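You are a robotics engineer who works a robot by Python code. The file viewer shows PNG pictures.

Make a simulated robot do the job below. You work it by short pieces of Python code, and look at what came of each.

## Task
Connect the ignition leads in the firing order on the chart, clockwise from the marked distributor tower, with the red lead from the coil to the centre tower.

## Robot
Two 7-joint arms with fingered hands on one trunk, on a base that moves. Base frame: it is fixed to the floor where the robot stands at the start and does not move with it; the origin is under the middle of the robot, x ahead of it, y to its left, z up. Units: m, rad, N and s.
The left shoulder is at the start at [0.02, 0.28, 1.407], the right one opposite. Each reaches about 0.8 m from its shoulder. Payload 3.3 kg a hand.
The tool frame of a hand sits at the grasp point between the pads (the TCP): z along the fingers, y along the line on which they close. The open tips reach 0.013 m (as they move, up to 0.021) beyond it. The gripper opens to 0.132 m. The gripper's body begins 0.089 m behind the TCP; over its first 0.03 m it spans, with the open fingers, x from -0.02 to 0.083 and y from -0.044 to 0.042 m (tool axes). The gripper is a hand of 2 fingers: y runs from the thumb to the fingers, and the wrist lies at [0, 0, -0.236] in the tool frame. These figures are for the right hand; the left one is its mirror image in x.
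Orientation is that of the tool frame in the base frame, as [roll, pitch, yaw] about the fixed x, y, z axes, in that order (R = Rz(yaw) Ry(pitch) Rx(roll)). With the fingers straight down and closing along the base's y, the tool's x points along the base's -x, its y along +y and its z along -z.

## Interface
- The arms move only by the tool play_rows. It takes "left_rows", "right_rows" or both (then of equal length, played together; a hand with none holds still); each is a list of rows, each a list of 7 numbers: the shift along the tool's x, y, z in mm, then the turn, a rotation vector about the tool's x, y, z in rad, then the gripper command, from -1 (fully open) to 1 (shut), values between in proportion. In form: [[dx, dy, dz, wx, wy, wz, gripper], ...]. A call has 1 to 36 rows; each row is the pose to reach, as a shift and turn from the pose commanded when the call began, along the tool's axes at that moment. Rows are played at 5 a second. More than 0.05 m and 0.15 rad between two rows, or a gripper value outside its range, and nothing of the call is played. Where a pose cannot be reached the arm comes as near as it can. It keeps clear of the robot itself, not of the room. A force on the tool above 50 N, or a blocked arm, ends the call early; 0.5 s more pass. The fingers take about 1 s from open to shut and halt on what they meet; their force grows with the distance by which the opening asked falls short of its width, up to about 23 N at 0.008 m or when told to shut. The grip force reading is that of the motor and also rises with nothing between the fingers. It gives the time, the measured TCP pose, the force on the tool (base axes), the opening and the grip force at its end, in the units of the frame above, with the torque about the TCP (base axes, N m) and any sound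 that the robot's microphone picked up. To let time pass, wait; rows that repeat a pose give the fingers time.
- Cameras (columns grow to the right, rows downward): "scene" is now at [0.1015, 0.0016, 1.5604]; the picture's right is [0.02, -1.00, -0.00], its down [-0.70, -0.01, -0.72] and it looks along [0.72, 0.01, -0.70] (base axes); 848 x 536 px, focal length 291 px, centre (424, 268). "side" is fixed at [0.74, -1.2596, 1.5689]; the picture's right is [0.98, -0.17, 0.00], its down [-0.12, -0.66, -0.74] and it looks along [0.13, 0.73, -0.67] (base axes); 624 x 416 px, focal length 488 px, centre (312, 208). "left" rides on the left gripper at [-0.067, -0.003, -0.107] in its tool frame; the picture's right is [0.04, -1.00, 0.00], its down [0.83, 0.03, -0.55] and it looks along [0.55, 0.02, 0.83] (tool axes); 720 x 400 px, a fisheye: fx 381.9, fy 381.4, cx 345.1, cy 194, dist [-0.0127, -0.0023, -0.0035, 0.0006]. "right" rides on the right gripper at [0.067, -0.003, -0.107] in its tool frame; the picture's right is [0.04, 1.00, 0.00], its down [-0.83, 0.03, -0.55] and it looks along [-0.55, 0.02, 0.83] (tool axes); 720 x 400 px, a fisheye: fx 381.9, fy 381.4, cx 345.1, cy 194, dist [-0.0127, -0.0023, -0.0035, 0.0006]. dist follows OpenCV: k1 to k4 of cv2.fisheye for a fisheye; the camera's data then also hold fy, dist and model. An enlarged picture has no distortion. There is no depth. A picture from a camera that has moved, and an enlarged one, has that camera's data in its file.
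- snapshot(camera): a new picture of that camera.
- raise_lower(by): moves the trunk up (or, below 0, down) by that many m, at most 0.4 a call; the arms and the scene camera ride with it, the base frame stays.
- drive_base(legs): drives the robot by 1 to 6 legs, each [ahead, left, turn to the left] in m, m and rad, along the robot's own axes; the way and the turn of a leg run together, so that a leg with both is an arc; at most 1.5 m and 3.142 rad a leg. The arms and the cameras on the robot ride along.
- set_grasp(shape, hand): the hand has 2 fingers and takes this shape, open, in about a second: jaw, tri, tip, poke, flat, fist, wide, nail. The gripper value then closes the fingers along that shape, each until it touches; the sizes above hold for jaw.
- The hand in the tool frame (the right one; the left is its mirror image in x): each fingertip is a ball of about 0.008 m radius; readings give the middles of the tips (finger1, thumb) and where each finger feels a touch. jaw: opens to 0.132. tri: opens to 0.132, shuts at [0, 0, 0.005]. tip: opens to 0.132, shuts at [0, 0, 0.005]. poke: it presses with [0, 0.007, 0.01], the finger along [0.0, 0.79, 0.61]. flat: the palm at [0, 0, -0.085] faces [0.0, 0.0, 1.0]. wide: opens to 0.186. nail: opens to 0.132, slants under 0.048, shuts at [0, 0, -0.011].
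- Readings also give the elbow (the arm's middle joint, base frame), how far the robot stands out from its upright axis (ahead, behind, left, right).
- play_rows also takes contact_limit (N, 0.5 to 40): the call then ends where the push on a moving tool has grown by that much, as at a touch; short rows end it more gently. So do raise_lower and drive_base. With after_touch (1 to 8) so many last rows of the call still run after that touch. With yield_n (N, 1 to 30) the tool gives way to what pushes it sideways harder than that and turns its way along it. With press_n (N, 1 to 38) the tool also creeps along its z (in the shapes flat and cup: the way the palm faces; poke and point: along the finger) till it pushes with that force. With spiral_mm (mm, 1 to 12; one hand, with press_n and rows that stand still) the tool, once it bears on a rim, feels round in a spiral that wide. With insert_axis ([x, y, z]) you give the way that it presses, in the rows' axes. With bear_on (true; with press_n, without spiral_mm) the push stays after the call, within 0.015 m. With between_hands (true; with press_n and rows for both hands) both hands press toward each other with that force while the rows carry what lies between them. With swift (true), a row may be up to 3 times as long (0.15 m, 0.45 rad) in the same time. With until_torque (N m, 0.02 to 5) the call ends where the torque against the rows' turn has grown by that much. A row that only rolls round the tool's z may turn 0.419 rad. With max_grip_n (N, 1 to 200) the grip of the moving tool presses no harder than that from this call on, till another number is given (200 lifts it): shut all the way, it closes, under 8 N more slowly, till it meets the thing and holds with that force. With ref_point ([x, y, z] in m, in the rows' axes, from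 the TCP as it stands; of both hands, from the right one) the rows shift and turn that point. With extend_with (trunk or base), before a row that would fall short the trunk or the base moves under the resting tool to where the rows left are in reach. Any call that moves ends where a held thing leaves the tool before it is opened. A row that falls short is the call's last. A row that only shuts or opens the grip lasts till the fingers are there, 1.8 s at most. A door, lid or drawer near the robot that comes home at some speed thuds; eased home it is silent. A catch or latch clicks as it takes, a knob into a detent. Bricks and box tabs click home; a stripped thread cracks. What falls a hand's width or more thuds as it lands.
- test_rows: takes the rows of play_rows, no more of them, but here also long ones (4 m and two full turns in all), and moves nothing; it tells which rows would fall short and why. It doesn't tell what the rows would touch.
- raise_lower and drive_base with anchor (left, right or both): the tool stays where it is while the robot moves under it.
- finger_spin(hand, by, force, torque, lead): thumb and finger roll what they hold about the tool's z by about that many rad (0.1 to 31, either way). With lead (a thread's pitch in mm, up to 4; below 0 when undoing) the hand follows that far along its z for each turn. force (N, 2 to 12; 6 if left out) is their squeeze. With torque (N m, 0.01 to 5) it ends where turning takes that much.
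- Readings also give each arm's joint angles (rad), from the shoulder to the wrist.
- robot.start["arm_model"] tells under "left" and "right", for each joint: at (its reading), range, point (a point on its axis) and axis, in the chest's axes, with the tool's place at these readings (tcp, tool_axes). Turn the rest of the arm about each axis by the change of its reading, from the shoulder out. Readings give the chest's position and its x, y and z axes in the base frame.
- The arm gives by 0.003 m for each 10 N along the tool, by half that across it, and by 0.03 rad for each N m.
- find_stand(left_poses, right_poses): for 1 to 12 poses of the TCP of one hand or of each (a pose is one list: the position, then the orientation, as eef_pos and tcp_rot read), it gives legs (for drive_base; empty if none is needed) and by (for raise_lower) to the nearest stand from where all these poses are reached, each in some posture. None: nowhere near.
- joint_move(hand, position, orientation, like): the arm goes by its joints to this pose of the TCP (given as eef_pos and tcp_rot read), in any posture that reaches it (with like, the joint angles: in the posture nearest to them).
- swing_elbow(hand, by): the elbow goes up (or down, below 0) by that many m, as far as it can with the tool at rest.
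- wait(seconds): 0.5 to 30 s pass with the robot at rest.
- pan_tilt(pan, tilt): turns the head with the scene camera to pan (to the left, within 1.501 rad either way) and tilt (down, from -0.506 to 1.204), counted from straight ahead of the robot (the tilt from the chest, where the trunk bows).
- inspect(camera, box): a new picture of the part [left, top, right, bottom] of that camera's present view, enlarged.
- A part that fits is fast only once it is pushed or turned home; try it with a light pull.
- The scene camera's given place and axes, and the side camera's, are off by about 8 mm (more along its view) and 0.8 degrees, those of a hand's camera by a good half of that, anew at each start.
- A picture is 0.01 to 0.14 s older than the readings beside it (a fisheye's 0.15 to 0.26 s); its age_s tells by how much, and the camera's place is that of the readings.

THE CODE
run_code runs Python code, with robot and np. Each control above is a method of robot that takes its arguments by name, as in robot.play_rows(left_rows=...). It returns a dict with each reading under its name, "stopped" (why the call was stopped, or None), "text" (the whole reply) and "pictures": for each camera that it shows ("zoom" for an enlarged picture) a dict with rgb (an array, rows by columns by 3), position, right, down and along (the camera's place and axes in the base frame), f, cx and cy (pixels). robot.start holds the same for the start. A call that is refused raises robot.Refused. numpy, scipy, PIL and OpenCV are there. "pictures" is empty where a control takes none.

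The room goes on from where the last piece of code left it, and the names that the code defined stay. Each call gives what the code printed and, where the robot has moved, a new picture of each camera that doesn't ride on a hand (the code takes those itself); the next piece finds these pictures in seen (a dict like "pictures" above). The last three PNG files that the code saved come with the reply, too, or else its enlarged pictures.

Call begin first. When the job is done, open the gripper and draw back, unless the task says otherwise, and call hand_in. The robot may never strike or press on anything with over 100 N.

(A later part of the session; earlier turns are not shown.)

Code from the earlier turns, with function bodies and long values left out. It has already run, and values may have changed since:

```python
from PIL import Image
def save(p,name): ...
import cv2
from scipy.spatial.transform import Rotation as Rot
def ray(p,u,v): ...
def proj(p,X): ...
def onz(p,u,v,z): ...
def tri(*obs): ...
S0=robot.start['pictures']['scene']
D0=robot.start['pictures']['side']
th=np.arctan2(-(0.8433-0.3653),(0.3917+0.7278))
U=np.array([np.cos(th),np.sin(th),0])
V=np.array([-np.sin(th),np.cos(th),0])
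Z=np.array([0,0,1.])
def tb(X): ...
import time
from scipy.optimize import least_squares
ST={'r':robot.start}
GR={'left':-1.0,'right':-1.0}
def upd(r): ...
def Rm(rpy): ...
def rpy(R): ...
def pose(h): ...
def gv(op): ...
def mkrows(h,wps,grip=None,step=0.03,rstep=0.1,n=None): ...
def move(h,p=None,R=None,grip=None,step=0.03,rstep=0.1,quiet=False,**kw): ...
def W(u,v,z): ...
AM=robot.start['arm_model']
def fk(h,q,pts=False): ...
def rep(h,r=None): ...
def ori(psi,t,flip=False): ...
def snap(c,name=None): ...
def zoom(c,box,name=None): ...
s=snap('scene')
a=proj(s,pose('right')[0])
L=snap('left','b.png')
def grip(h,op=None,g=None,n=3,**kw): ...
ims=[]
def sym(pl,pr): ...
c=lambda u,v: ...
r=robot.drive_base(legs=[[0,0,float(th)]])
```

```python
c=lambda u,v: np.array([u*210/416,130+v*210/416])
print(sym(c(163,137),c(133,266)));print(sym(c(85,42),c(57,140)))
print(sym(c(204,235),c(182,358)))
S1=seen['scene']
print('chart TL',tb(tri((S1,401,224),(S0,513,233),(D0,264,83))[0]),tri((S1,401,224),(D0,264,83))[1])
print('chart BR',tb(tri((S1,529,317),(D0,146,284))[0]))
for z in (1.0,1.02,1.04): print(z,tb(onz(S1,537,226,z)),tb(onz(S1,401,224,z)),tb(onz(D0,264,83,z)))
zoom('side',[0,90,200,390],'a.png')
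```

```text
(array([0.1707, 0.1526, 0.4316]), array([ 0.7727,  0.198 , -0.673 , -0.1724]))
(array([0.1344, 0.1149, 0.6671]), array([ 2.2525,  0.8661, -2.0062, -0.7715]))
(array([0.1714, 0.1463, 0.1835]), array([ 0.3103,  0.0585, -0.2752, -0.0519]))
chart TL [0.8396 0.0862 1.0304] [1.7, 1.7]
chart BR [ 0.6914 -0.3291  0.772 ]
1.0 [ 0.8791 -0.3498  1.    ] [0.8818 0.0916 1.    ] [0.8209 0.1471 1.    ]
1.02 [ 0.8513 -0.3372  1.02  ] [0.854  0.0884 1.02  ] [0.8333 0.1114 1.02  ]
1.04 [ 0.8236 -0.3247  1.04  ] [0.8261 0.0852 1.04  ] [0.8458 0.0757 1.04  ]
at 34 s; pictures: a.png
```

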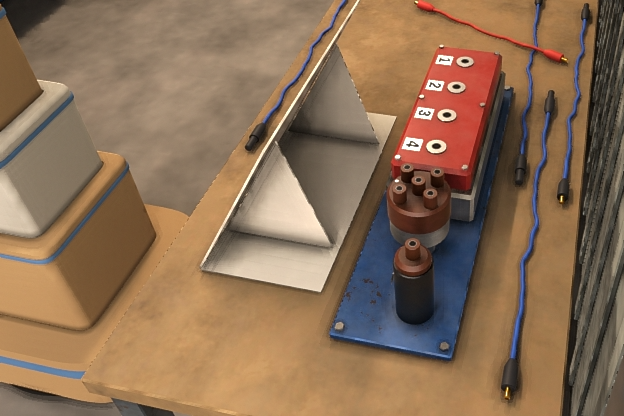

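```python
def base():
    x,y,hd=ST['r']['robot x, y, heading'];b=tb(np.array([x,y,0]));return np.array([b[0],b[1],np.degrees(hd-th)])
def leg(a,b):
    # pure translation or pure turn between bench-frame stands
    h=np.radians(a[2]);d=np.array(b[:2])-np.array(a[:2])
    return [float(d[0]*np.cos(h)+d[1]*np.sin(h)),float(-d[0]*np.sin(h)+d[1]*np.cos(h)),0.0]
def drive(u,v,**kw):
    r=upd(robot.drive_base(legs=[leg(base(),(u,v))],**kw));print('base',base(),'stop',r['stopped']);return r
def turn(hd,**kw):
    r=upd(robot.drive_base(legs=[[0,0,float(np.radians(hd-base()[2]))]],**kw));print('base',base(),'stop',r['stopped']);return r
def trunk(z,**kw):
    r=upd(robot.raise_lower(by=float(z-ST['r']['chest position'][2]),**kw));print('chest',r['chest position'],'stop',r['stopped']);return r
move('left',W(0.5,0.2,1.2),ori(-20,55));move('right',W(0.5,-0.2,1.2),ori(20,55))
drive(0.42,-0.1)
upd(robot.pan_tilt(pan=0,tilt=0.9))
S2=snap('scene');a=proj(S2,W(1,-0.1,0.9))
ZS2=zoom('scene',[a[0]-130,a[1]-80,a[0]+130,a[1]+80],'a.png')
L=snap('left','b.png');Rr=snap('right','c.png')
```

```text
left t 35.7 tb [0.5008 0.1999 1.1985] z_t [ 0.77 -0.28 -0.57] x_t [-0.54  0.19 -0.82] F [-0.3  0.5 -0.2] op 0.0442 gf 0.0 elb [0.152 0.227 1.149] q [0.377, -0.161, -0.166, 2.176, 0.892, -1.653, 0.534] STOP: None
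right t 37.8 tb [ 0.499  -0.2     1.2007] z_t [ 0.77  0.28 -0.57] x_t [-0.54 -0.19 -0.82] F [-0.6  0.4  0.3] op 0.0204 gf 0.0 elb [ 0.153 -0.239  1.149] q [0.382, -0.124, -0.188, 2.187, 0.927, -1.676, -2.601] STOP: None
base [ 0.4202 -0.1035 -0.0835] stop None
at 42 s; pictures: scene, side, a.png, b.png, c.png
```

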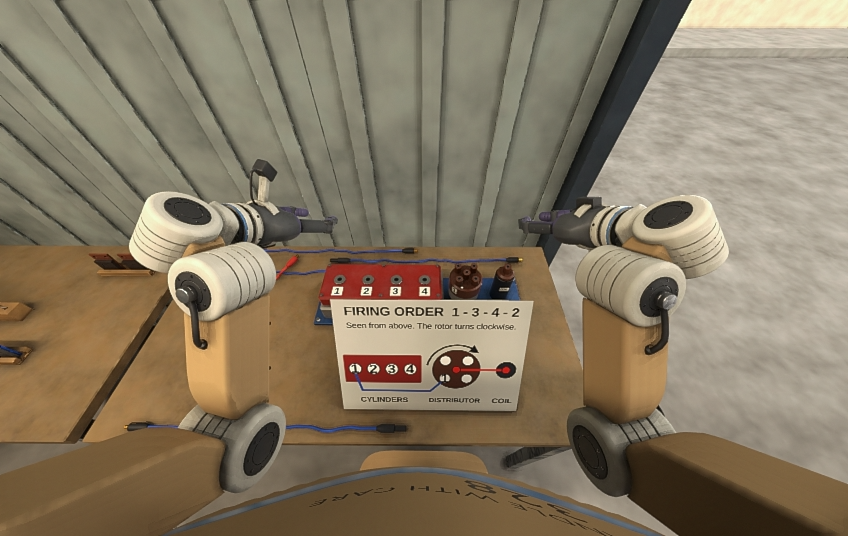

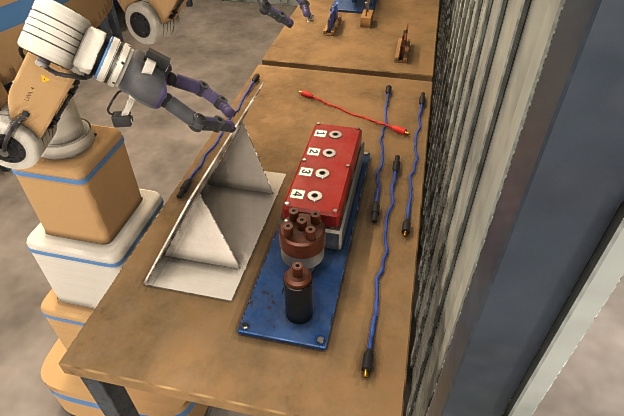

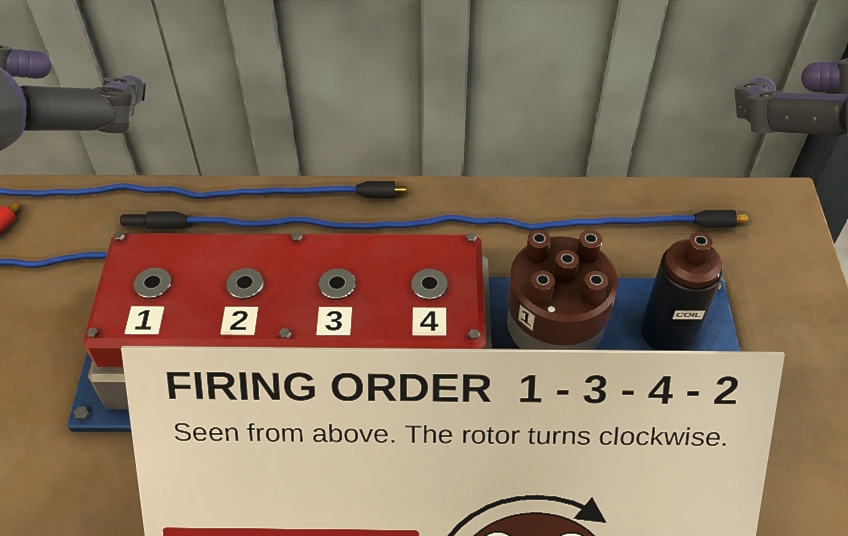

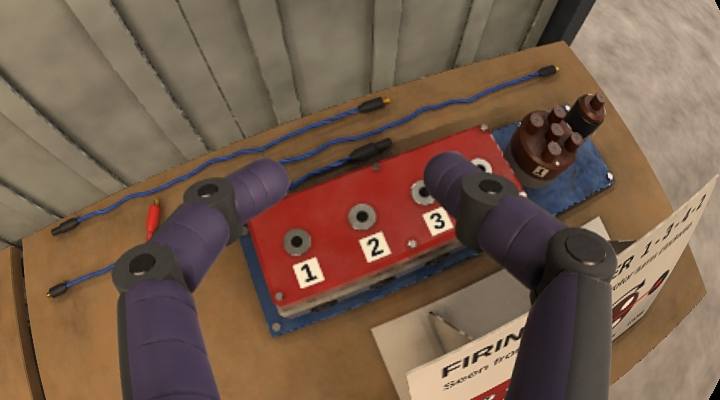

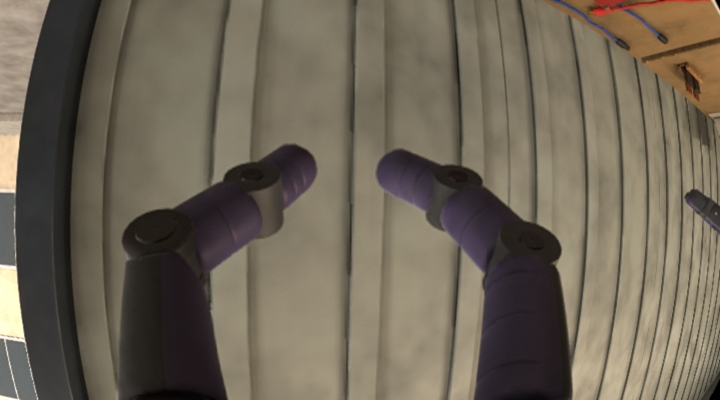

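```python
LO={h:np.array(AM[h]['range'])[:,0] for h in AM};HI={h:np.array(AM[h]['range'])[:,1] for h in AM}
def chest(st):
    u,v,hd,z=st; a=th+np.radians(hd); Rc=Rot.from_euler('z',a).as_matrix()
    return W(u,v,z)+Rc@np.array([0.004,0,0]),Rc
def curst(): return list(base())+[ST['r']['chest position'][2]]
def fkw(h,q,st):
    c,Rc=chest(st);p,R,P=fk(h,q,True);return c+Rc@p,Rc@R,c+P@Rc.T
def ik(h,p,R,st,q0=None,wq=0.01):
    c,Rc=chest(st);pl=Rc.T@(np.array(p)-c);Rl=Rc.T@R
    best=None
    seeds=[q0] if q0 is not None else [[0.6,0.3,-0.3,1.3,0,-0.8,s] for s in (-1.6,1.6)]+[[0.3,1.0,0.3,1.0,0,-0.5,s] for s in (-1.6,1.6)]
    mid=(LO[h]+HI[h])/2;hr=(HI[h]-LO[h])/2
    for s in seeds:
        s=np.clip(np.array(s,float),LO[h]+1e-3,HI[h]-1e-3)
        def f(q):
            pp,RR=fk(h,q)
            return np.r_[(pp-pl)*10,cv2.Rodrigues(Rl.T@RR)[0].ravel()*2,wq*((q-mid)/hr)**3,wq*0.3*(q-s)]
        r=least_squares(f,s,bounds=(LO[h],HI[h]),max_nfev=60)
        if best is None or r.cost<best.cost: best=r
    q=best.x;pp,RR,P=fkw(h,q,st)
    return q,np.linalg.norm(pp-p),np.linalg.norm(Rot.from_matrix(R.T@RR).as_rotvec()),P
def segd(a,b,c,d):
    s=np.linspace(0,1,30)[:,None];A=a+(b-a)*s;B=c+(d-c)*np.linspace(0,1,60)[:,None]
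    return np.min(np.linalg.norm(A[:,None]-B[None],axis=2))
CT=(W(0.84,0.087,1.03),W(0.84,-0.333,1.03));CL=(W(0.84,0.087,1.03),W(0.69,0.087,0.765));CR=(W(0.84,-0.333,1.03),W(0.69,-0.333,0.765))
def clear(P,p):
    segs=[(P[1],P[3]),(P[3],P[4]),(P[4],P[5]),(P[5],p)]
    return [round(min(segd(a,b,*C) for C in (CT,CL,CR)),3) for a,b in segs]
def chk(h,p,R,st,q0=None,lab=''):
    q,e,er,P=ik(h,p,R,st,q0)
    print(lab,h,'err %.3f %.3f'%(e,er),'q',q.round(2),'elb',tb(P[3]).round(2),'wr',tb(P[5]).round(2),'chart',clear(P,p));return q
t0=time.time()
for zc in (1.3,1.4):
  st=[0.46,-0.15,0,zc]
  for psi in (-20,-45): chk('left',W(1.0,-0.104,0.915),ori(psi,35,True),st,lab=f'w4 {zc} {psi}')
  for psi in (0,45): chk('right',W(1.022,-0.243,0.945),ori(psi,35),st,lab=f'BR {zc} {psi}')
  chk('right',W(0.978,-0.2,0.945),ori(-45,35),st,lab=f'FL {zc}')
  chk('left',W(1.0,0.138,0.915),ori(-30,35,True),st,lab=f'w1 {zc}')
print(time.time()-t0)
```

```text
w4 1.3 -20 left err 0.000 0.000 q [ 0.7   0.04 -0.7   1.28 -0.66 -1.14 -0.54] elb [0.69 0.12 1.09] wr [ 0.87 -0.06  1.11] chart [np.float64(0.167), np.float64(0.081), np.float64(0.084), np.float64(0.07)]
w4 1.3 -45 left err 0.000 0.000 q [ 0.75  0.04 -0.46  1.12 -0.98 -0.91 -0.89] elb [0.7  0.13 1.1 ] wr [ 0.9  -0.01  1.11] chart [np.float64(0.164), np.float64(0.085), np.float64(0.1), np.float64(0.092)]
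BR 1.3 0 right err 0.000 0.000 q [ 0.67 -0.01 -0.66  1.34 -0.18 -1.4  -0.73] elb [ 0.68 -0.41  1.09] wr [ 0.89 -0.24  1.14] chart [np.float64(0.182), np.float64(0.089), np.float64(0.092), np.float64(0.1)]
BR 1.3 45 right err 0.000 0.000 q [ 0.82  0.07 -0.29  1.07 -1.14 -0.94 -0.91] elb [ 0.71 -0.44  1.12] wr [ 0.93 -0.34  1.14] chart [np.float64(0.191), np.float64(0.138), np.float64(0.139), np.float64(0.125)]
FL 1.3 right err 0.000 0.000 q [ 0.98 -0.35 -0.93  0.72 -0.36 -1.65  0.4 ] elb [ 0.71 -0.31  1.17] wr [ 0.88 -0.1   1.14] chart [np.float64(0.186), np.float64(0.121), np.float64(0.116), np.float64(0.086)]
w1 1.3 left err 0.000 0.000 q [ 0.77  0.7  -0.7   1.36 -1.03 -0.46 -0.45] elb [0.66 0.3  1.15] wr [0.88 0.21 1.11] chart [np.float64(0.303), np.float64(0.208), np.float64(0.149), np.float64(0.127)]
w4 1.4 -20 left err 0.000 0.000 q [ 0.76  0.05 -1.08  0.94 -0.38 -0.77 -0.48] elb [0.69 0.12 1.2 ] wr [ 0.87 -0.06  1.11] chart [np.float64(0.224), np.float64(0.107), np.float64(0.085), np.float64(0.07)]
w4 1.4 -45 left err 0.000 0.000 q [ 0.73  0.02 -0.67  0.76 -0.62 -0.59 -1.13] elb [0.69 0.12 1.2 ] wr [ 0.9  -0.01  1.11] chart [np.float64(0.224), np.float64(0.111), np.float64(0.101), np.float64(0.092)]
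BR 1.4 0 right err 0.000 0.000 q [ 0.75  0.05 -0.98  1.01 -0.29 -1.03 -0.35] elb [ 0.69 -0.42  1.2 ] wr [ 0.89 -0.24  1.14] chart [np.float64(0.239), np.float64(0.127), np.float64(0.118), np.float64(0.1)]
BR 1.4 45 right err 0.000 0.000 q [ 0.74  0.06 -0.42  0.8  -0.75 -0.7  -1.26] elb [ 0.7  -0.44  1.2 ] wr [ 0.93 -0.34  1.14] chart [np.float64(0.245), np.float64(0.151), np.float64(0.138), np.float64(0.125)]
FL 1.4 right err 0.009 0.049 q [ 0.89 -0.4  -1.1   0.43 -0.09 -1.3   0.29] elb [ 0.69 -0.29  1.25] wr [ 0.87 -0.12  1.14] chart [np.float64(0.263), np.float64(0.138), np.float64(0.117), np.float64(0.081)]
w1 1.4 left err 0.000 0.000 q [ 0.45  0.17  0.22  1.03 -0.79 -0.88 -1.58] elb [0.63 0.19 1.15] wr [0.88 0.21 1.11] chart [np.float64(0.261), np.float64(0.176), np.float64(0.149), np.float64(0.127)]
9.70863652229309
at 42 s; pictures: none, as the robot has not moved
```

```python
drive(0.455,-0.1)
VIEWS=[]
def view(c,name=None):
    upd(robot.wait(seconds=0.5));p=snap(c,name);p['cam']=c
    if c in GR: p['tcp']=pose(c)
    VIEWS.append(p);return p
move('right',W(0.9,-0.42,1.2),ori(20,55))
move('left',W(1.0,0.05,1.12),ori(-20,50),grip=-1);view('left')
move('left',W(1.04,-0.12,1.08),ori(-35,50));view('left')
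move('left',W(1.06,-0.05,1.05),ori(-30,60));view('left')
move('left',W(1.0,-0.2,1.1),ori(-45,55));view('left')
Image.fromarray(np.vstack([np.hstack([v['rgb'] for v in VIEWS[i:i+2]]) for i in (0,2)])).save('a.png')
```

```text
base [ 0.4548 -0.0958  0.2603] stop None
right t 45.2 tb [ 0.9005 -0.4155  1.1977] z_t [ 0.77  0.28 -0.57] x_t [-0.54 -0.19 -0.82] F [-0.1 -0.4 -0.2] op 0.0204 gf 0.1 elb [ 0.61  -0.348  1.149] q [0.393, -0.14, 0.342, 2.323, 0.843, -2.016, -2.95] STOP: None
   >> right hand out of reach, approached as far as the arm can: row 5 (row 5: joint 6 at its end (1 is at the shoulder); short by 0.005 m and 0.0 rad)
left t 46.7 tb [0.9692 0.0836 1.1731] z_t [ 0.76 -0.27 -0.59] x_t [-0.56  0.2  -0.8 ] F [ 0.5 -0.3 -0.7] op 0.1271 gf 0.1 elb [0.629 0.128 1.166] q [0.478, -0.162, -0.284, 2.005, 1.478, -1.583, 0.077] STOP: None
   >> left hand out of reach, approached as far as the arm can: row 2 (row 2: the arm would meet the robot's body; short by 0.017 m and 0.017 rad)
left t 47.4 tb [0.9681 0.0818 1.1715] z_t [ 0.76 -0.27 -0.59] x_t [-0.56  0.2  -0.8 ] F [-0.3 -1.   0.4] op 0.1319 gf 0.2 elb [0.628 0.126 1.165] q [0.476, -0.161, -0.29, 2.007, 1.477, -1.581, 0.082] STOP: None
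   >> left hand out of reach, approached as far as the arm can: row 1 (row 1: the arm would meet the robot's body; short by 0.029 m and 0.035 rad)
left t 48.2 tb [0.9681 0.0818 1.1715] z_t [ 0.76 -0.27 -0.59] x_t [-0.56  0.2  -0.8 ] F [ 0.1 -0.3 -0.3] op 0.1319 gf 0.0 elb [0.628 0.126 1.165] q [0.476, -0.161, -0.29, 2.007, 1.477, -1.581, 0.082] STOP: None
   >> left hand out of reach, approached as far as the arm can: row 1 (row 1: the arm would meet the robot's body; short by 0.029 m and 0.035 rad)
left t 49.0 tb [0.9681 0.0818 1.1715] z_t [ 0.76 -0.27 -0.59] x_t [-0.56  0.2  -0.8 ] F [0.5 0.6 0.5] op 0.1319 gf 0.0 elb [0.628 0.126 1.165] q [0.476, -0.161, -0.29, 2.007, 1.477, -1.581, 0.082] STOP: None
   >> left hand out of reach, approached as far as the arm can: row 1 (row 1: the arm would meet the robot's body; short by 0.03 m and 0.052 rad)
at 50 s; pictures: scene, side, a.png
```

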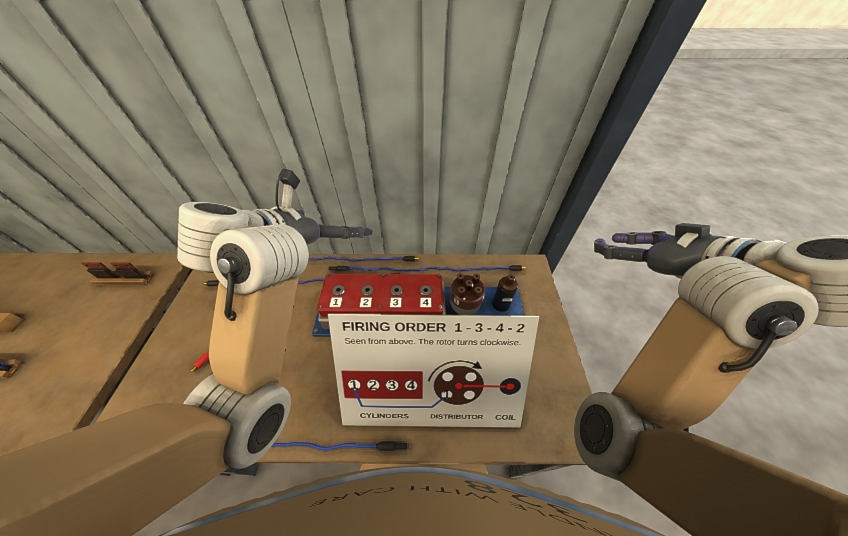

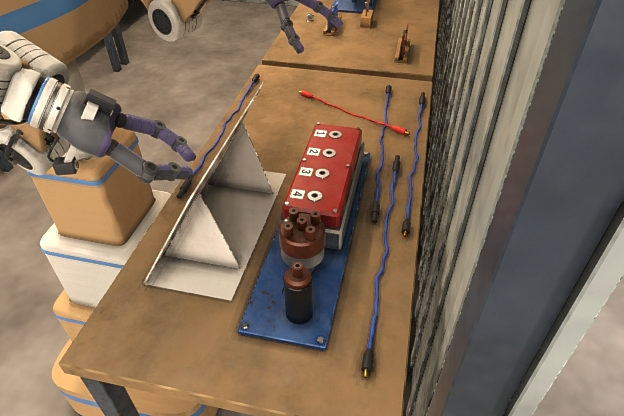

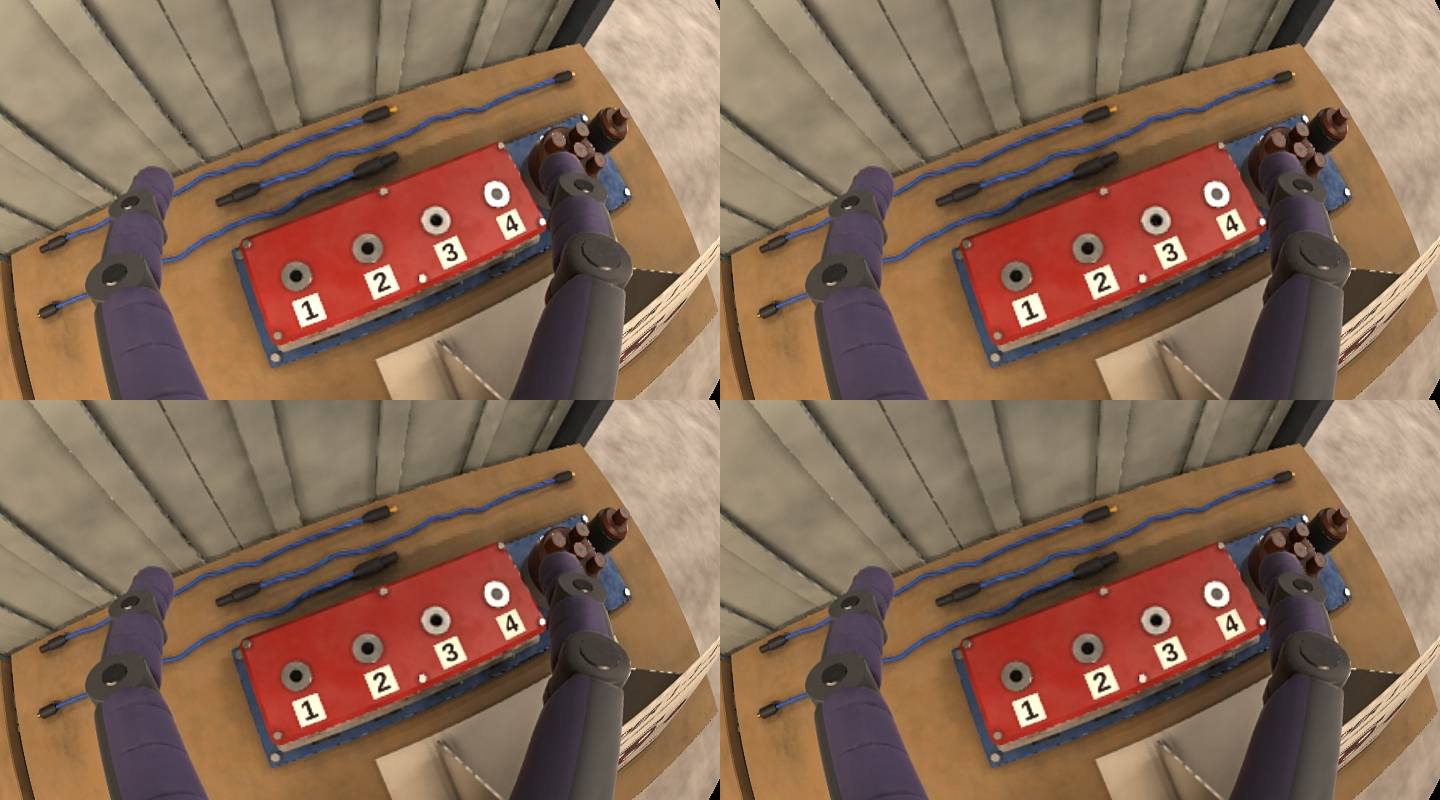

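```python
def jm(h,p,R,like=None):
    kw={} if like is None else {'like':[float(x) for x in like]}
    r=upd(robot.joint_move(hand=h,position=[float(x) for x in p],orientation=[float(x) for x in rpy(R)],**kw));rep(h);return r
def elb(h,by):
    r=upd(robot.swing_elbow(hand=h,by=by));rep(h);return r
def ikp(h,p,R,st=None,qs=None,w=None):
    # IK that stays near a wished posture
    st=st or curst();c,Rc=chest(st);pl=Rc.T@(np.array(p)-c);Rl=Rc.T@R
    out=[]
    for s7 in (-1.6,1.6):
        s=np.array([0.6,0.5,-0.7,1.3,0,-0.8,s7]) if qs is None else np.array(qs,float)
        s=np.clip(s,LO[h]+.01,HI[h]-.01)
        mid=(LO[h]+HI[h])/2;hr=(HI[h]-LO[h])/2
        def f(q):
            pp,RR=fk(h,q)
            return np.r_[(pp-pl)*30,cv2.Rodrigues(Rl.T@RR)[0].ravel()*6,0.15*((q-mid)/hr)**5,0.04*(q[1]-s[1]),0.003*(q-s)]
        out.append(least_squares(f,s,bounds=(LO[h],HI[h]),max_nfev=80))
        if qs is not None: break
    b=min(out,key=lambda r:r.cost);q=b.x;pp,RR,P=fkw(h,q,st)
    print('  ik',h,'err %.3f %.3f'%(np.linalg.norm(pp-p),np.linalg.norm(Rot.from_matrix(R.T@RR).as_rotvec())),'q',q.round(2),'elb',tb(P[3]).round(2),'wr',tb(P[5]).round(2),'chart',[float(x) for x in clear(P,p)])
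    return q
del VIEWS[1:]
p,R=W(1.0,0.05,1.12),ori(-20,50);jm('left',p,R,ikp('left',p,R));view('left')
p,R=W(0.92,-0.42,1.17),ori(20,55);jm('right',p,R,ikp('right',p,R))
```

```text
ik left err 0.000 0.000 q [ 0.41  0.   -0.09  1.79 -0.8  -1.25  2.19] elb [0.62 0.18 1.15] wr [0.83 0.11 1.27] chart [0.27, 0.227, 0.233, 0.174]
left t 52.4 tb [1.0004 0.0491 1.1195] z_t [ 0.72 -0.26 -0.64] x_t [-0.61  0.22 -0.76] F [-0.  -0.4  1. ] op 0.1319 gf 0.1 elb [0.611 0.165 1.149] q [0.398, -0.047, -0.024, 1.792, -0.782, -1.264, 2.098] STOP: None
  ik right err 0.000 0.000 q [ 0.23  1.1  -0.14  2.2  -0.91 -0.52 -0.02] elb [ 0.54 -0.63  1.28] wr [ 0.74 -0.49  1.31] chart [0.485, 0.396, 0.331, 0.183]
right t 56.8 tb [ 0.9198 -0.4205  1.1696] z_t [ 0.77  0.28 -0.57] x_t [-0.54 -0.2  -0.82] F [0.3 0.4 0.2] op 0.0204 gf 0.0 elb [ 0.536 -0.637  1.278] q [0.272, 1.086, -0.183, 2.197, -0.913, -0.536, -0.014] STOP: None
at 57 s; pictures: scene, side
```

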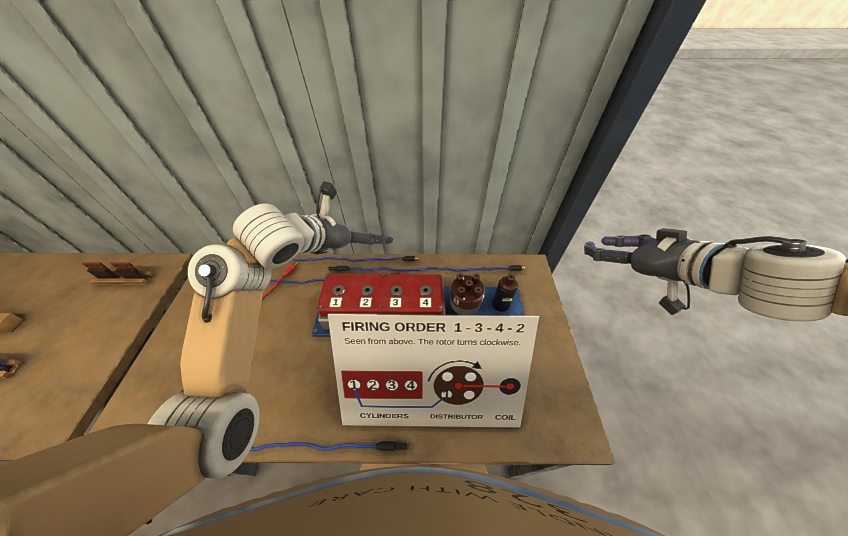

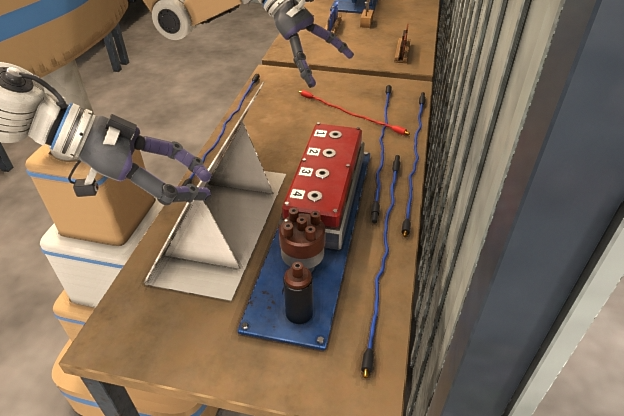

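```python
def axes0(h):
    m=AM[h];Rt=np.eye(3);A=[]
    for i in range(7):
        a=np.array(m['axis'][i]);a/=np.linalg.norm(a);A.append(Rt@a);Rt=Rt@cv2.Rodrigues(a*(0-m['at'][i]))[0]
    return np.array(A)
AX={h:np.round(axes0(h)) for h in AM};print(AX)
K0={h:fk(h,np.zeros(7),True) for h in AM}
def sols(h,p,R,st,nphi=72):
    c,Rc=chest(st);pl=Rc.T@(np.array(p)-c);Rl=Rc.T@R
    p0,R0,P0=K0[h];S=P0[1];E=P0[3];W0=P0[5];ax=AX[h];sg=ax.sum(1)
    w=pl-Rl[:,2]*0.2363-S;d=np.linalg.norm(w)
    a=E-S;b=W0-E;la=np.hypot(a[0],a[2]);lb=np.hypot(b[0],b[2])
    cs=(d*d-la*la-lb*lb)/(2*la*lb)
    if abs(cs)>1: return []
    off=np.arctan2(a[0],-a[2])-np.arctan2(b[0],-b[2]);q4=np.arccos(cs)+off
    if not LO[h][3]<q4<HI[h][3]: return []
    R4=Rot.from_rotvec(ax[3]*q4).as_matrix();w0=a+R4@b;w0/=np.linalg.norm(w0);wn=w/d
    k=np.cross(w0,wn);Ra=Rot.from_rotvec(k/np.linalg.norm(k)*np.arccos(np.clip(w0@wn,-1,1)))
    Rs=Rot.from_rotvec(np.linspace(-np.pi,np.pi,nphi,endpoint=False)[:,None]*wn)*Ra
    e1=Rs.as_euler('YXZ');Rw=(Rs*Rot.from_matrix(R4)).inv()*Rot.from_matrix(Rl@R0.T);e2=Rw.as_euler('ZYZ');EL=Rs.apply(a)+S
    wrap=lambda x:(x+np.pi)%(2*np.pi)-np.pi
    out=[]
    for i in range(nphi):
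        for s1 in (e1[i],wrap(np.array([e1[i,0]+np.pi,np.pi-e1[i,1],e1[i,2]+np.pi]))):
            for s2 in (e2[i],wrap(np.array([e2[i,0]+np.pi,-e2[i,1],e2[i,2]+np.pi]))):
                q=np.r_[s1*sg[:3],q4,s2*sg[4:]]
                mg=np.minimum(q-LO[h],HI[h]-q)
                if mg.min()>0: out.append((q,float(np.delete(mg,3).min()),EL[i],c+Rc@EL[i],c+Rc@(w+S)))
    return out
def best(h,p,R,st=None,ey=0.36,qn=None,verbose=True,lab=''):
    st=st or curst();so=sols(h,p,R,st)
    if not so:
        if verbose: print(lab,'  no solution')
        return None
    sy=1 if h=='left' else -1
    def cost(s):
        c=-min(s[1],0.55)*3+2*abs(s[2][1]*sy-ey)+(5 if s[2][2]>0.05 else 0)+10*max(0,0.24-s[2][1]*sy)+(0.5 if s[0][5]>0.3 else 0)
        if qn is not None: c+=0.3*np.abs(s[0]-np.array(qn)).sum()
        return c
    s=min(so,key=cost);P=fkw(h,s[0],st)[2]
    if verbose: print(lab,'  best',h,'mg %.2f'%s[1],'q',s[0].round(2),'elb',tb(s[3]).round(2),'wr',tb(s[4]).round(2),'chart',[float(x) for x in clear(P,p)],'fkerr %.4f'%np.linalg.norm(fkw(h,s[0],st)[0]-p))
    return s[0]
def go(h,p,R,**kw):
    q=best(h,p,R,**kw)
    if q is None: raise Exception('no ik')
    return jm(h,p,R,q)
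for p,R in [(W(1.04,-0.08,1.08),ori(-35,50)),(W(1.06,0.05,1.05),ori(-20,60)),(W(1.0,-0.2,1.1),ori(-45,55))]:
    go('left',p,R);view('left')
Image.fromarray(np.vstack([np.hstack([v['rgb'] for v in VIEWS[i:i+2]]) for i in (1,3)])).save('a.png')
```

```text
{'left': array([[ 0., -1.,  0.],
       [ 1.,  0.,  0.],
       [-0.,  0.,  1.],
       [ 0., -1.,  0.],
       [ 1.,  0.,  0.],
       [ 0., -1., -0.],
       [-0., -0.,  1.]]), 'right': array([[ 0., -1.,  0.],
       [-1.,  0., -0.],
       [ 0., -0., -1.],
       [ 0., -1.,  0.],
       [-1., -0., -0.],
       [ 0., -1.,  0.],
       [ 0., -0., -1.]])}
   best left mg 0.64 q [ 1.17  0.28 -1.56  1.31  0.63 -0.64  2.36] elb [0.74 0.24 1.29] wr [0.89 0.02 1.23] chart [0.32, 0.217, 0.217, 0.192] fkerr 0.2449
left t 58.8 tb [ 1.0397 -0.0817  1.0799] z_t [ 0.63 -0.44 -0.64] x_t [-0.53  0.37 -0.77] F [ 0.3 -0.5  0.5] op 0.1319 gf 0.1 elb [0.665 0.152 1.189] q [0.625, -0.065, -0.374, 1.276, -0.532, -0.923, 1.967] STOP: None
   best left mg 0.76 q [ 0.57  0.36 -0.79  1.42  0.19 -0.63  2.09] elb [0.64 0.27 1.18] wr [0.87 0.12 1.17] chart [0.308, 0.158, 0.153, 0.142] fkerr 0.0770
left t 60.6 tb [1.0598 0.0504 1.0503] z_t [ 0.81 -0.3  -0.5 ] x_t [-0.47  0.18 -0.86] F [-0.8 -0.4 -0.9] op 0.1319 gf 0.0 elb [0.64  0.263 1.177] q [0.555, 0.356, -0.71, 1.405, -0.197, -0.607, 2.29] STOP: None
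   best left mg 0.46 q [ 1.16  0.06 -1.58  1.23  0.55 -0.58  2.38] elb [0.74 0.17 1.29] wr [ 0.86 -0.06  1.24] chart [0.291, 0.218, 0.218, 0.171] fkerr 0.2144
left t 62.5 tb [ 0.9992 -0.1993  1.0991] z_t [ 0.58 -0.58 -0.57] x_t [-0.4   0.41 -0.82] F [ 0.3 -0.2  0.3] op 0.1319 gf 0.0 elb [0.678 0.128 1.204] q [0.719, -0.122, -0.703, 1.208, -0.468, -0.766, 2.124] STOP: None
at 63 s; pictures: scene, side, a.png
```

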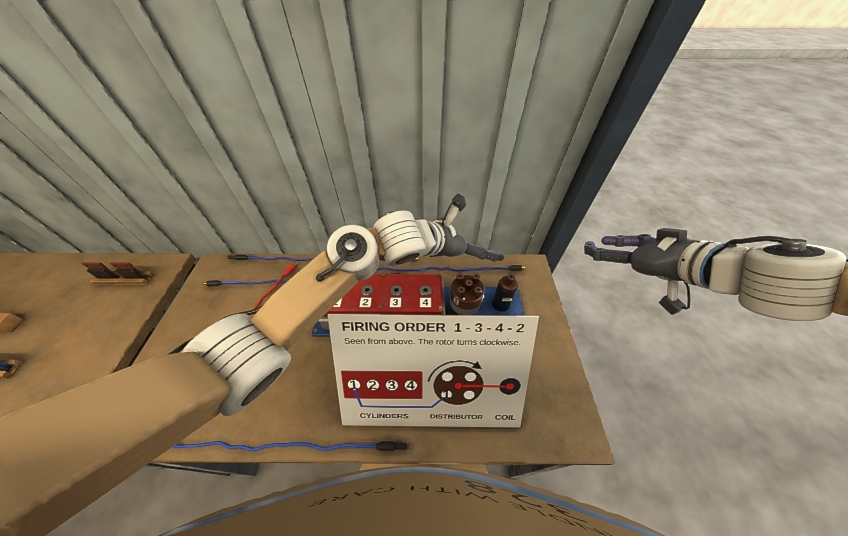

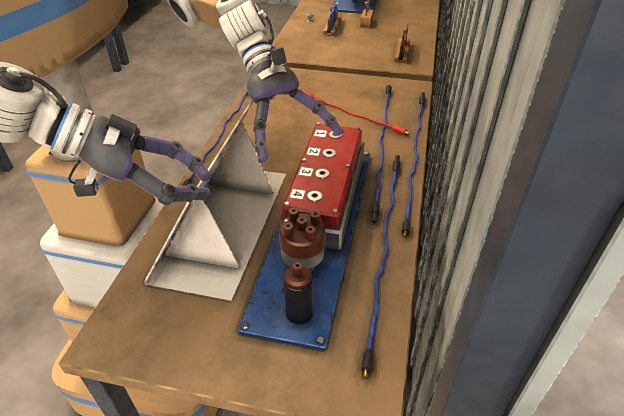

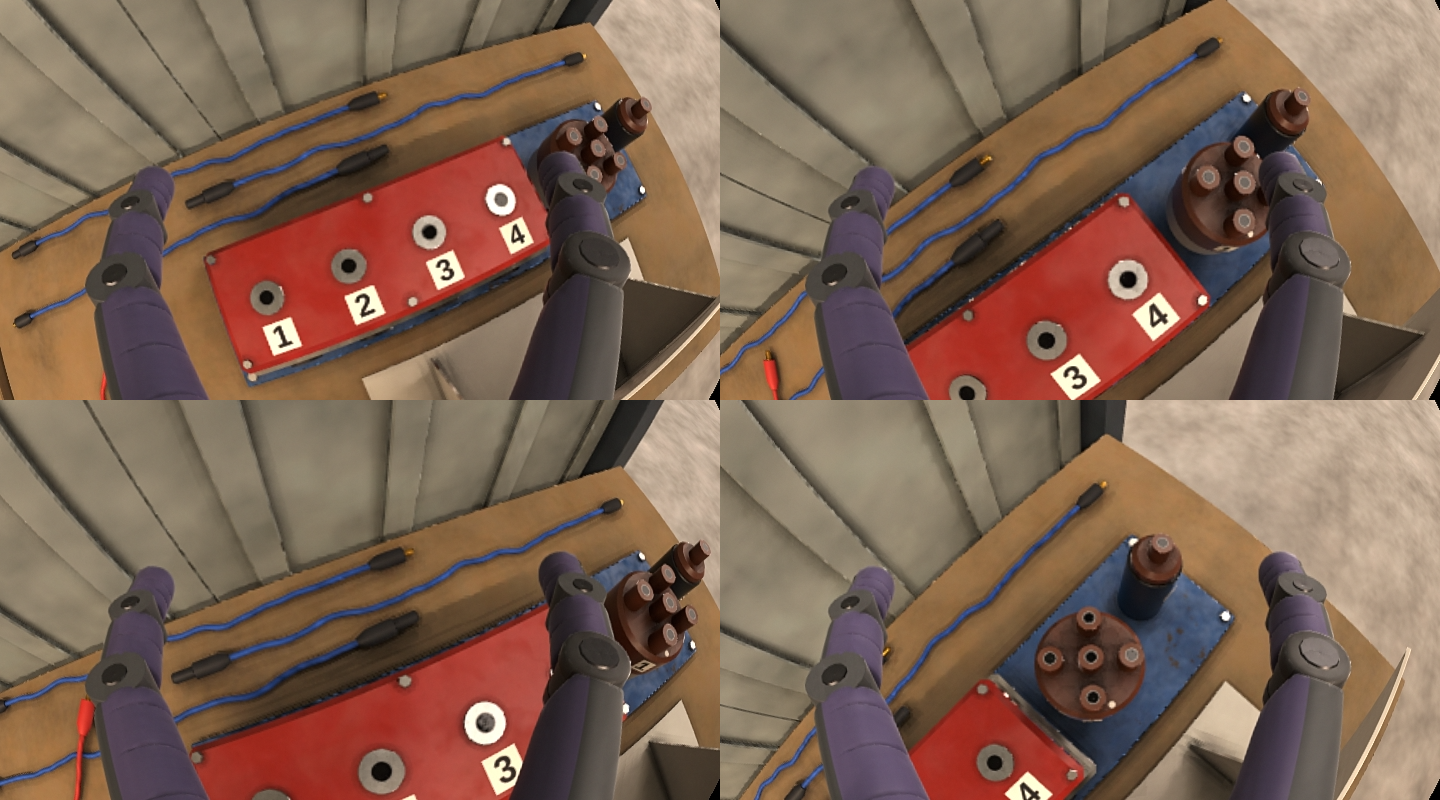

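```python
def sols(h,p,R,st,n7=90):
    c,Rc=chest(st);pl=Rc.T@(np.array(p)-c);Rl=Rc.T@R
    p0,R0,P0=K0[h];S=P0[1];E=P0[3];ax=AX[h];sg=ax.sum(1)
    a=E-S;b=P0[4]-E;a[1]=0;b[1]=0;la=np.linalg.norm(a);lb=np.linalg.norm(b)
    off=np.arctan2(a[0],-a[2])-np.arctan2(b[0],-b[2])
    w6=pl-Rl[:,2]*0.2363;M=Rl@R0.T
    def ev(F6,q6):
        t=-q6*sg[5]  # F5=F6*Ry(t)
        x5=np.cos(t)[:,None]*F6[:,0]-np.sin(t)[:,None]*F6[:,2];z5=np.sin(t)[:,None]*F6[:,0]+np.cos(t)[:,None]*F6[:,2]
        D=S-(w6+0.0708*z5);d2=(D*D).sum(1);cs=(d2-la*la-lb*lb)/(2*la*lb)
        q4=np.where(np.abs(cs)<=1,np.arccos(np.clip(cs,-1,1))+off,np.nan);t4=-q4*sg[3]
        sx=-(np.cos(t4)*a[0]+np.sin(t4)*a[2])-b[0];sz=-(-np.sin(t4)*a[0]+np.cos(t4)*a[2])-b[2]
        return (D*x5).sum(1)-sx,q4,sz,D,x5,z5
    g=np.linspace(LO[h][5],HI[h][5],161);out=[];wrap=lambda x:(x+np.pi)%(2*np.pi)-np.pi
    for q7 in np.linspace(-2.98,2.98,n7*2):
        F6=M@cv2.Rodrigues(-ax[6]*q7)[0];e=ev(F6,g)[0]
        for i in np.where(e[:-1]*e[1:]<0)[0]:
            q6=g[i]+(g[i+1]-g[i])*e[i]/(e[i]-e[i+1]);_,q4,sz,D,x5,z5=[x[0] for x in ev(F6,np.array([q6]))]
            if not np.isfinite(q4): continue
            y5=F6[:,1];t5=np.arctan2(D@y5/sz,D@z5/sz);q5=t5*sg[4]
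            if abs(q5)>HI[h][4]: continue
            Rs=np.column_stack([x5,y5,z5])@cv2.Rodrigues(-ax[4]*q5)[0]@cv2.Rodrigues(-ax[3]*q4)[0]
            e1=Rot.from_matrix(Rs).as_euler('YXZ')
            for s1 in (e1,wrap(np.array([e1[0]+np.pi,np.pi-e1[1],e1[2]+np.pi]))):
                q=np.r_[s1*sg[:3],q4,q5,q6,q7];mg=np.minimum(q-LO[h],HI[h]-q);EL=Rs@a+S
                if mg.min()>0: out.append((q,float(mg.min()),EL,c+Rc@EL,c+Rc@w6))
    return out
t0=time.time()
st=[0.455,-0.15,0,1.36]
for psi in (-20,-45): best('left',W(1.0,-0.104,0.915),ori(psi,35,True),st,lab=f'w4 {psi}')
for psi in (0,45): best('right',W(1.022,-0.243,0.945),ori(psi,35),st,lab=f'BR {psi}')
print(time.time()-t0)
# sockets from the left camera
px={1:dict(w1=(266,297),w2=(348,266),w3=(429,232),w4=(500,200)),0:dict(w1=(296,276),w2=(367,248),w3=(436,220),w4=(496,194)),
2:dict(w2=(247,393),w3=(326,341),w4=(408,279),BL=(488,177),BR=(522,147),C=(524,182),FL=(523,220),coil=(578,97)),
3:dict(w2=(381,371),w3=(485,322),BL=(645,191),BR=(664,173),C=(672,202),FL=(677,234),FR=(688,212)),
4:dict(w4=(274,363),BL=(329,258),BR=(368,218),C=(371,257),FL=(373,297),FR=(412,256),coil=(441,143))}
SK={}
for n in ['w1','w2','w3','w4','FL','BL','BR','FR','C','coil']:
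    X,e=tri(*[(VIEWS[i],*px[i][n]) for i in px if n in px[i]]);SK[n]=X;print(n,tb(X),e)
```

```text
w4 -20   best left mg 0.51 q [ 0.99  0.11 -1.37  1.04 -0.62 -0.7   0.02] elb [0.73 0.13 1.2 ] wr [ 0.87 -0.06  1.11] chart [0.214, 0.125, 0.086, 0.071] fkerr 0.0013
w4 -45   best left mg 0.57 q [ 1.09  0.17 -1.5   0.95 -0.64 -0.25 -0.28] elb [0.74 0.15 1.23] wr [ 0.9  -0.01  1.11] chart [0.232, 0.14, 0.102, 0.093] fkerr 0.0014
BR 0   best right mg 0.50 q [ 1.    0.1  -1.21  1.04 -0.74 -0.96  0.25] elb [ 0.73 -0.43  1.21] wr [ 0.89 -0.24  1.14] chart [0.234, 0.154, 0.119, 0.101] fkerr 0.0011
BR 45   best right mg 0.68 q [ 1.21  0.28 -1.58  0.99 -0.67 -0.13 -0.22] elb [ 0.75 -0.48  1.26] wr [ 0.93 -0.34  1.14] chart [0.288, 0.182, 0.139, 0.126] fkerr 0.0013
1.1990187168121338
w1 [0.9954 0.1342 0.9029] [0.1, 0.1]
w2 [0.9965 0.0558 0.8971] [0.9, 1.3, 0.5, 1.5]
w3 [ 0.9967 -0.0244  0.8984] [0.9, 1.4, 0.6, 1.7]
w4 [ 0.9971 -0.1031  0.9022] [1.2, 0.6, 1.5, 1.0]
FL [ 0.9754 -0.1945  0.9411] [1.8, 2.7, 1.2]
BL [ 1.0197 -0.1957  0.9334] [1.6, 1.5, 1.6]
BR [ 1.0216 -0.2408  0.9289] [2.5, 1.5, 1.1]
FR [ 0.9777 -0.2403  0.9293] [1.6, 1.6]
C [ 0.9976 -0.2171  0.9366] [0.8, 1.0, 0.7]
coil [ 1.0205 -0.333   0.9303] [0.3, 0.3]
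at 63 s; pictures: none, as the robot has not moved
```

```python
go('left',W(0.98,0.1,1.14),ori(-30,45))
trunk(1.37)
go('left',W(0.98,0.12,1.12),ori(-30,35,True))
n0=len(VIEWS)
for p,R in [(W(0.99,0.1,0.99),ori(-45,30,True)),(W(0.99,-0.06,0.99),ori(-45,30,True)),(W(0.98,-0.17,1.0),ori(-45,30,True))]:
    move('left',p,R);view('left')
move('left',W(0.98,0.15,1.1),ori(-45,35,True))
go('right',W(0.99,-0.3,1.12),ori(30,35));grip('right',g=-1)
for p,R in [(W(0.99,-0.24,1.02),ori(45,30)),(W(1.0,-0.25,1.02),ori(0,30)),(W(0.99,-0.12,1.02),ori(45,25))]:
    move('right',p,R);view('right')
Image.fromarray(np.vstack([np.hstack([v['rgb'] for v in VIEWS[i:i+2]]) for i in (n0,n0+2,n0+4)])).save('a.png')
```

```text
best left mg 0.32 q [ 1.83  0.74 -2.18  1.89 -0.42 -0.35 -2.68] elb [0.7  0.36 1.45] wr [0.84 0.18 1.31] chart [0.506, 0.36, 0.294, 0.179] fkerr 0.0010
left t 68.2 tb [0.9796 0.1001 1.14  ] z_t [ 0.61 -0.35 -0.71] x_t [-0.62  0.35 -0.7 ] F [ 0.5 -0.7  0.6] op 0.1319 gf 0.1 elb [0.695 0.365 1.442] q [1.792, 0.771, -2.124, 1.88, -0.449, -0.349, -2.709] STOP: None
chest [0.3802, -0.2704, 1.3684] stop None
   best left mg 0.64 q [ 1.81  0.73 -1.92  1.76 -0.81 -0.16  0.48] elb [0.71 0.36 1.41] wr [0.86 0.19 1.31] chart [0.475, 0.367, 0.303, 0.17] fkerr 0.0012
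left t 72.7 tb [0.98   0.1201 1.1193] z_t [ 0.5  -0.29 -0.82] x_t [ 0.71 -0.41  0.57] F [-0.1  0.3 -0.3] op 0.1319 gf 0.1 elb [0.701 0.358 1.412] q [1.813, 0.744, -1.93, 1.761, -0.805, -0.15, 0.475] STOP: None
left t 74.4 tb [0.9879 0.1002 0.9903] z_t [ 0.35 -0.36 -0.87] x_t [ 0.61 -0.61  0.5 ] F [ 0.9 -0.1 -0.3] op 0.1319 gf 0.2 elb [0.732 0.315 1.346] q [1.546, 0.559, -2.046, 1.37, -0.562, 0.038, 0.077] STOP: None
left t 77.1 tb [ 0.9904 -0.0597  0.9905] z_t [ 0.35 -0.35 -0.87] x_t [ 0.61 -0.61  0.5 ] F [-0.2  0.3 -0.2] op 0.1319 gf 0.0 elb [0.764 0.192 1.334] q [1.497, 0.129, -1.981, 1.159, -0.653, -0.056, 0.288] STOP: None
left t 78.9 tb [ 0.9798 -0.1714  0.9997] z_t [ 0.35 -0.35 -0.87] x_t [ 0.61 -0.61  0.5 ] F [-1.   0.3  0.5] op 0.1319 gf 0.1 elb [0.746 0.083 1.325] q [1.457, -0.248, -1.948, 0.773, -0.745, 0.007, 0.328] STOP: None
left t 82.6 tb [0.9811 0.1518 1.1012] z_t [ 0.41 -0.4  -0.82] x_t [ 0.58 -0.58  0.57] F [ 0.4 -1.1 -1. ] op 0.1319 gf 0.1 elb [0.687 0.375 1.399] q [1.772, 0.829, -1.976, 1.609, -0.695, 0.108, 0.056] STOP: None
   best right mg 0.63 q [ 1.78  0.7  -1.89  1.72 -0.83 -0.16  0.48] elb [ 0.72 -0.54  1.41] wr [ 0.87 -0.37  1.31] chart [0.445, 0.35, 0.288, 0.175] fkerr 0.0011
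right t 85.4 tb [ 0.9905 -0.2982  1.1203] z_t [ 0.5   0.28 -0.82] x_t [-0.71 -0.41 -0.57] F [-0.   0.1  0. ] op 0.0204 gf 0.0 elb [ 0.716 -0.542  1.406] q [1.782, 0.679, -1.876, 1.71, -0.841, -0.164, 0.49] STOP: None
right t 88.9 tb [ 0.99   -0.2386  1.0224] z_t [ 0.35  0.35 -0.87] x_t [-0.61 -0.61 -0.5 ] F [-0.6 -0.2  0.5] op 0.1311 gf 0.1 elb [ 0.751 -0.479  1.357] q [1.571, 0.442, -1.936, 1.379, -0.696, -0.021, 0.175] STOP: None
right t 91.3 tb [ 1.     -0.2511  1.0169] z_t [ 0.5   0.01 -0.87] x_t [-0.87  0.01 -0.5 ] F [ 1.4 -0.6 -0.2] op 0.1312 gf 0.1 elb [ 0.761 -0.427  1.34 ] q [1.489, 0.258, -1.796, 1.346, -1.045, -0.483, 1.03] STOP: None
right t 94.3 tb [ 0.9917 -0.1205  1.0217] z_t [ 0.3   0.3  -0.91] x_t [-0.64 -0.64 -0.42] F [0.3 0.2 0.7] op 0.1312 gf 0.0 elb [ 0.764 -0.355  1.351] q [1.529, 0.01, -1.876, 0.995, -0.862, 0.019, 0.253] STOP: None
at 95 s; pictures: scene, side, a.png
```

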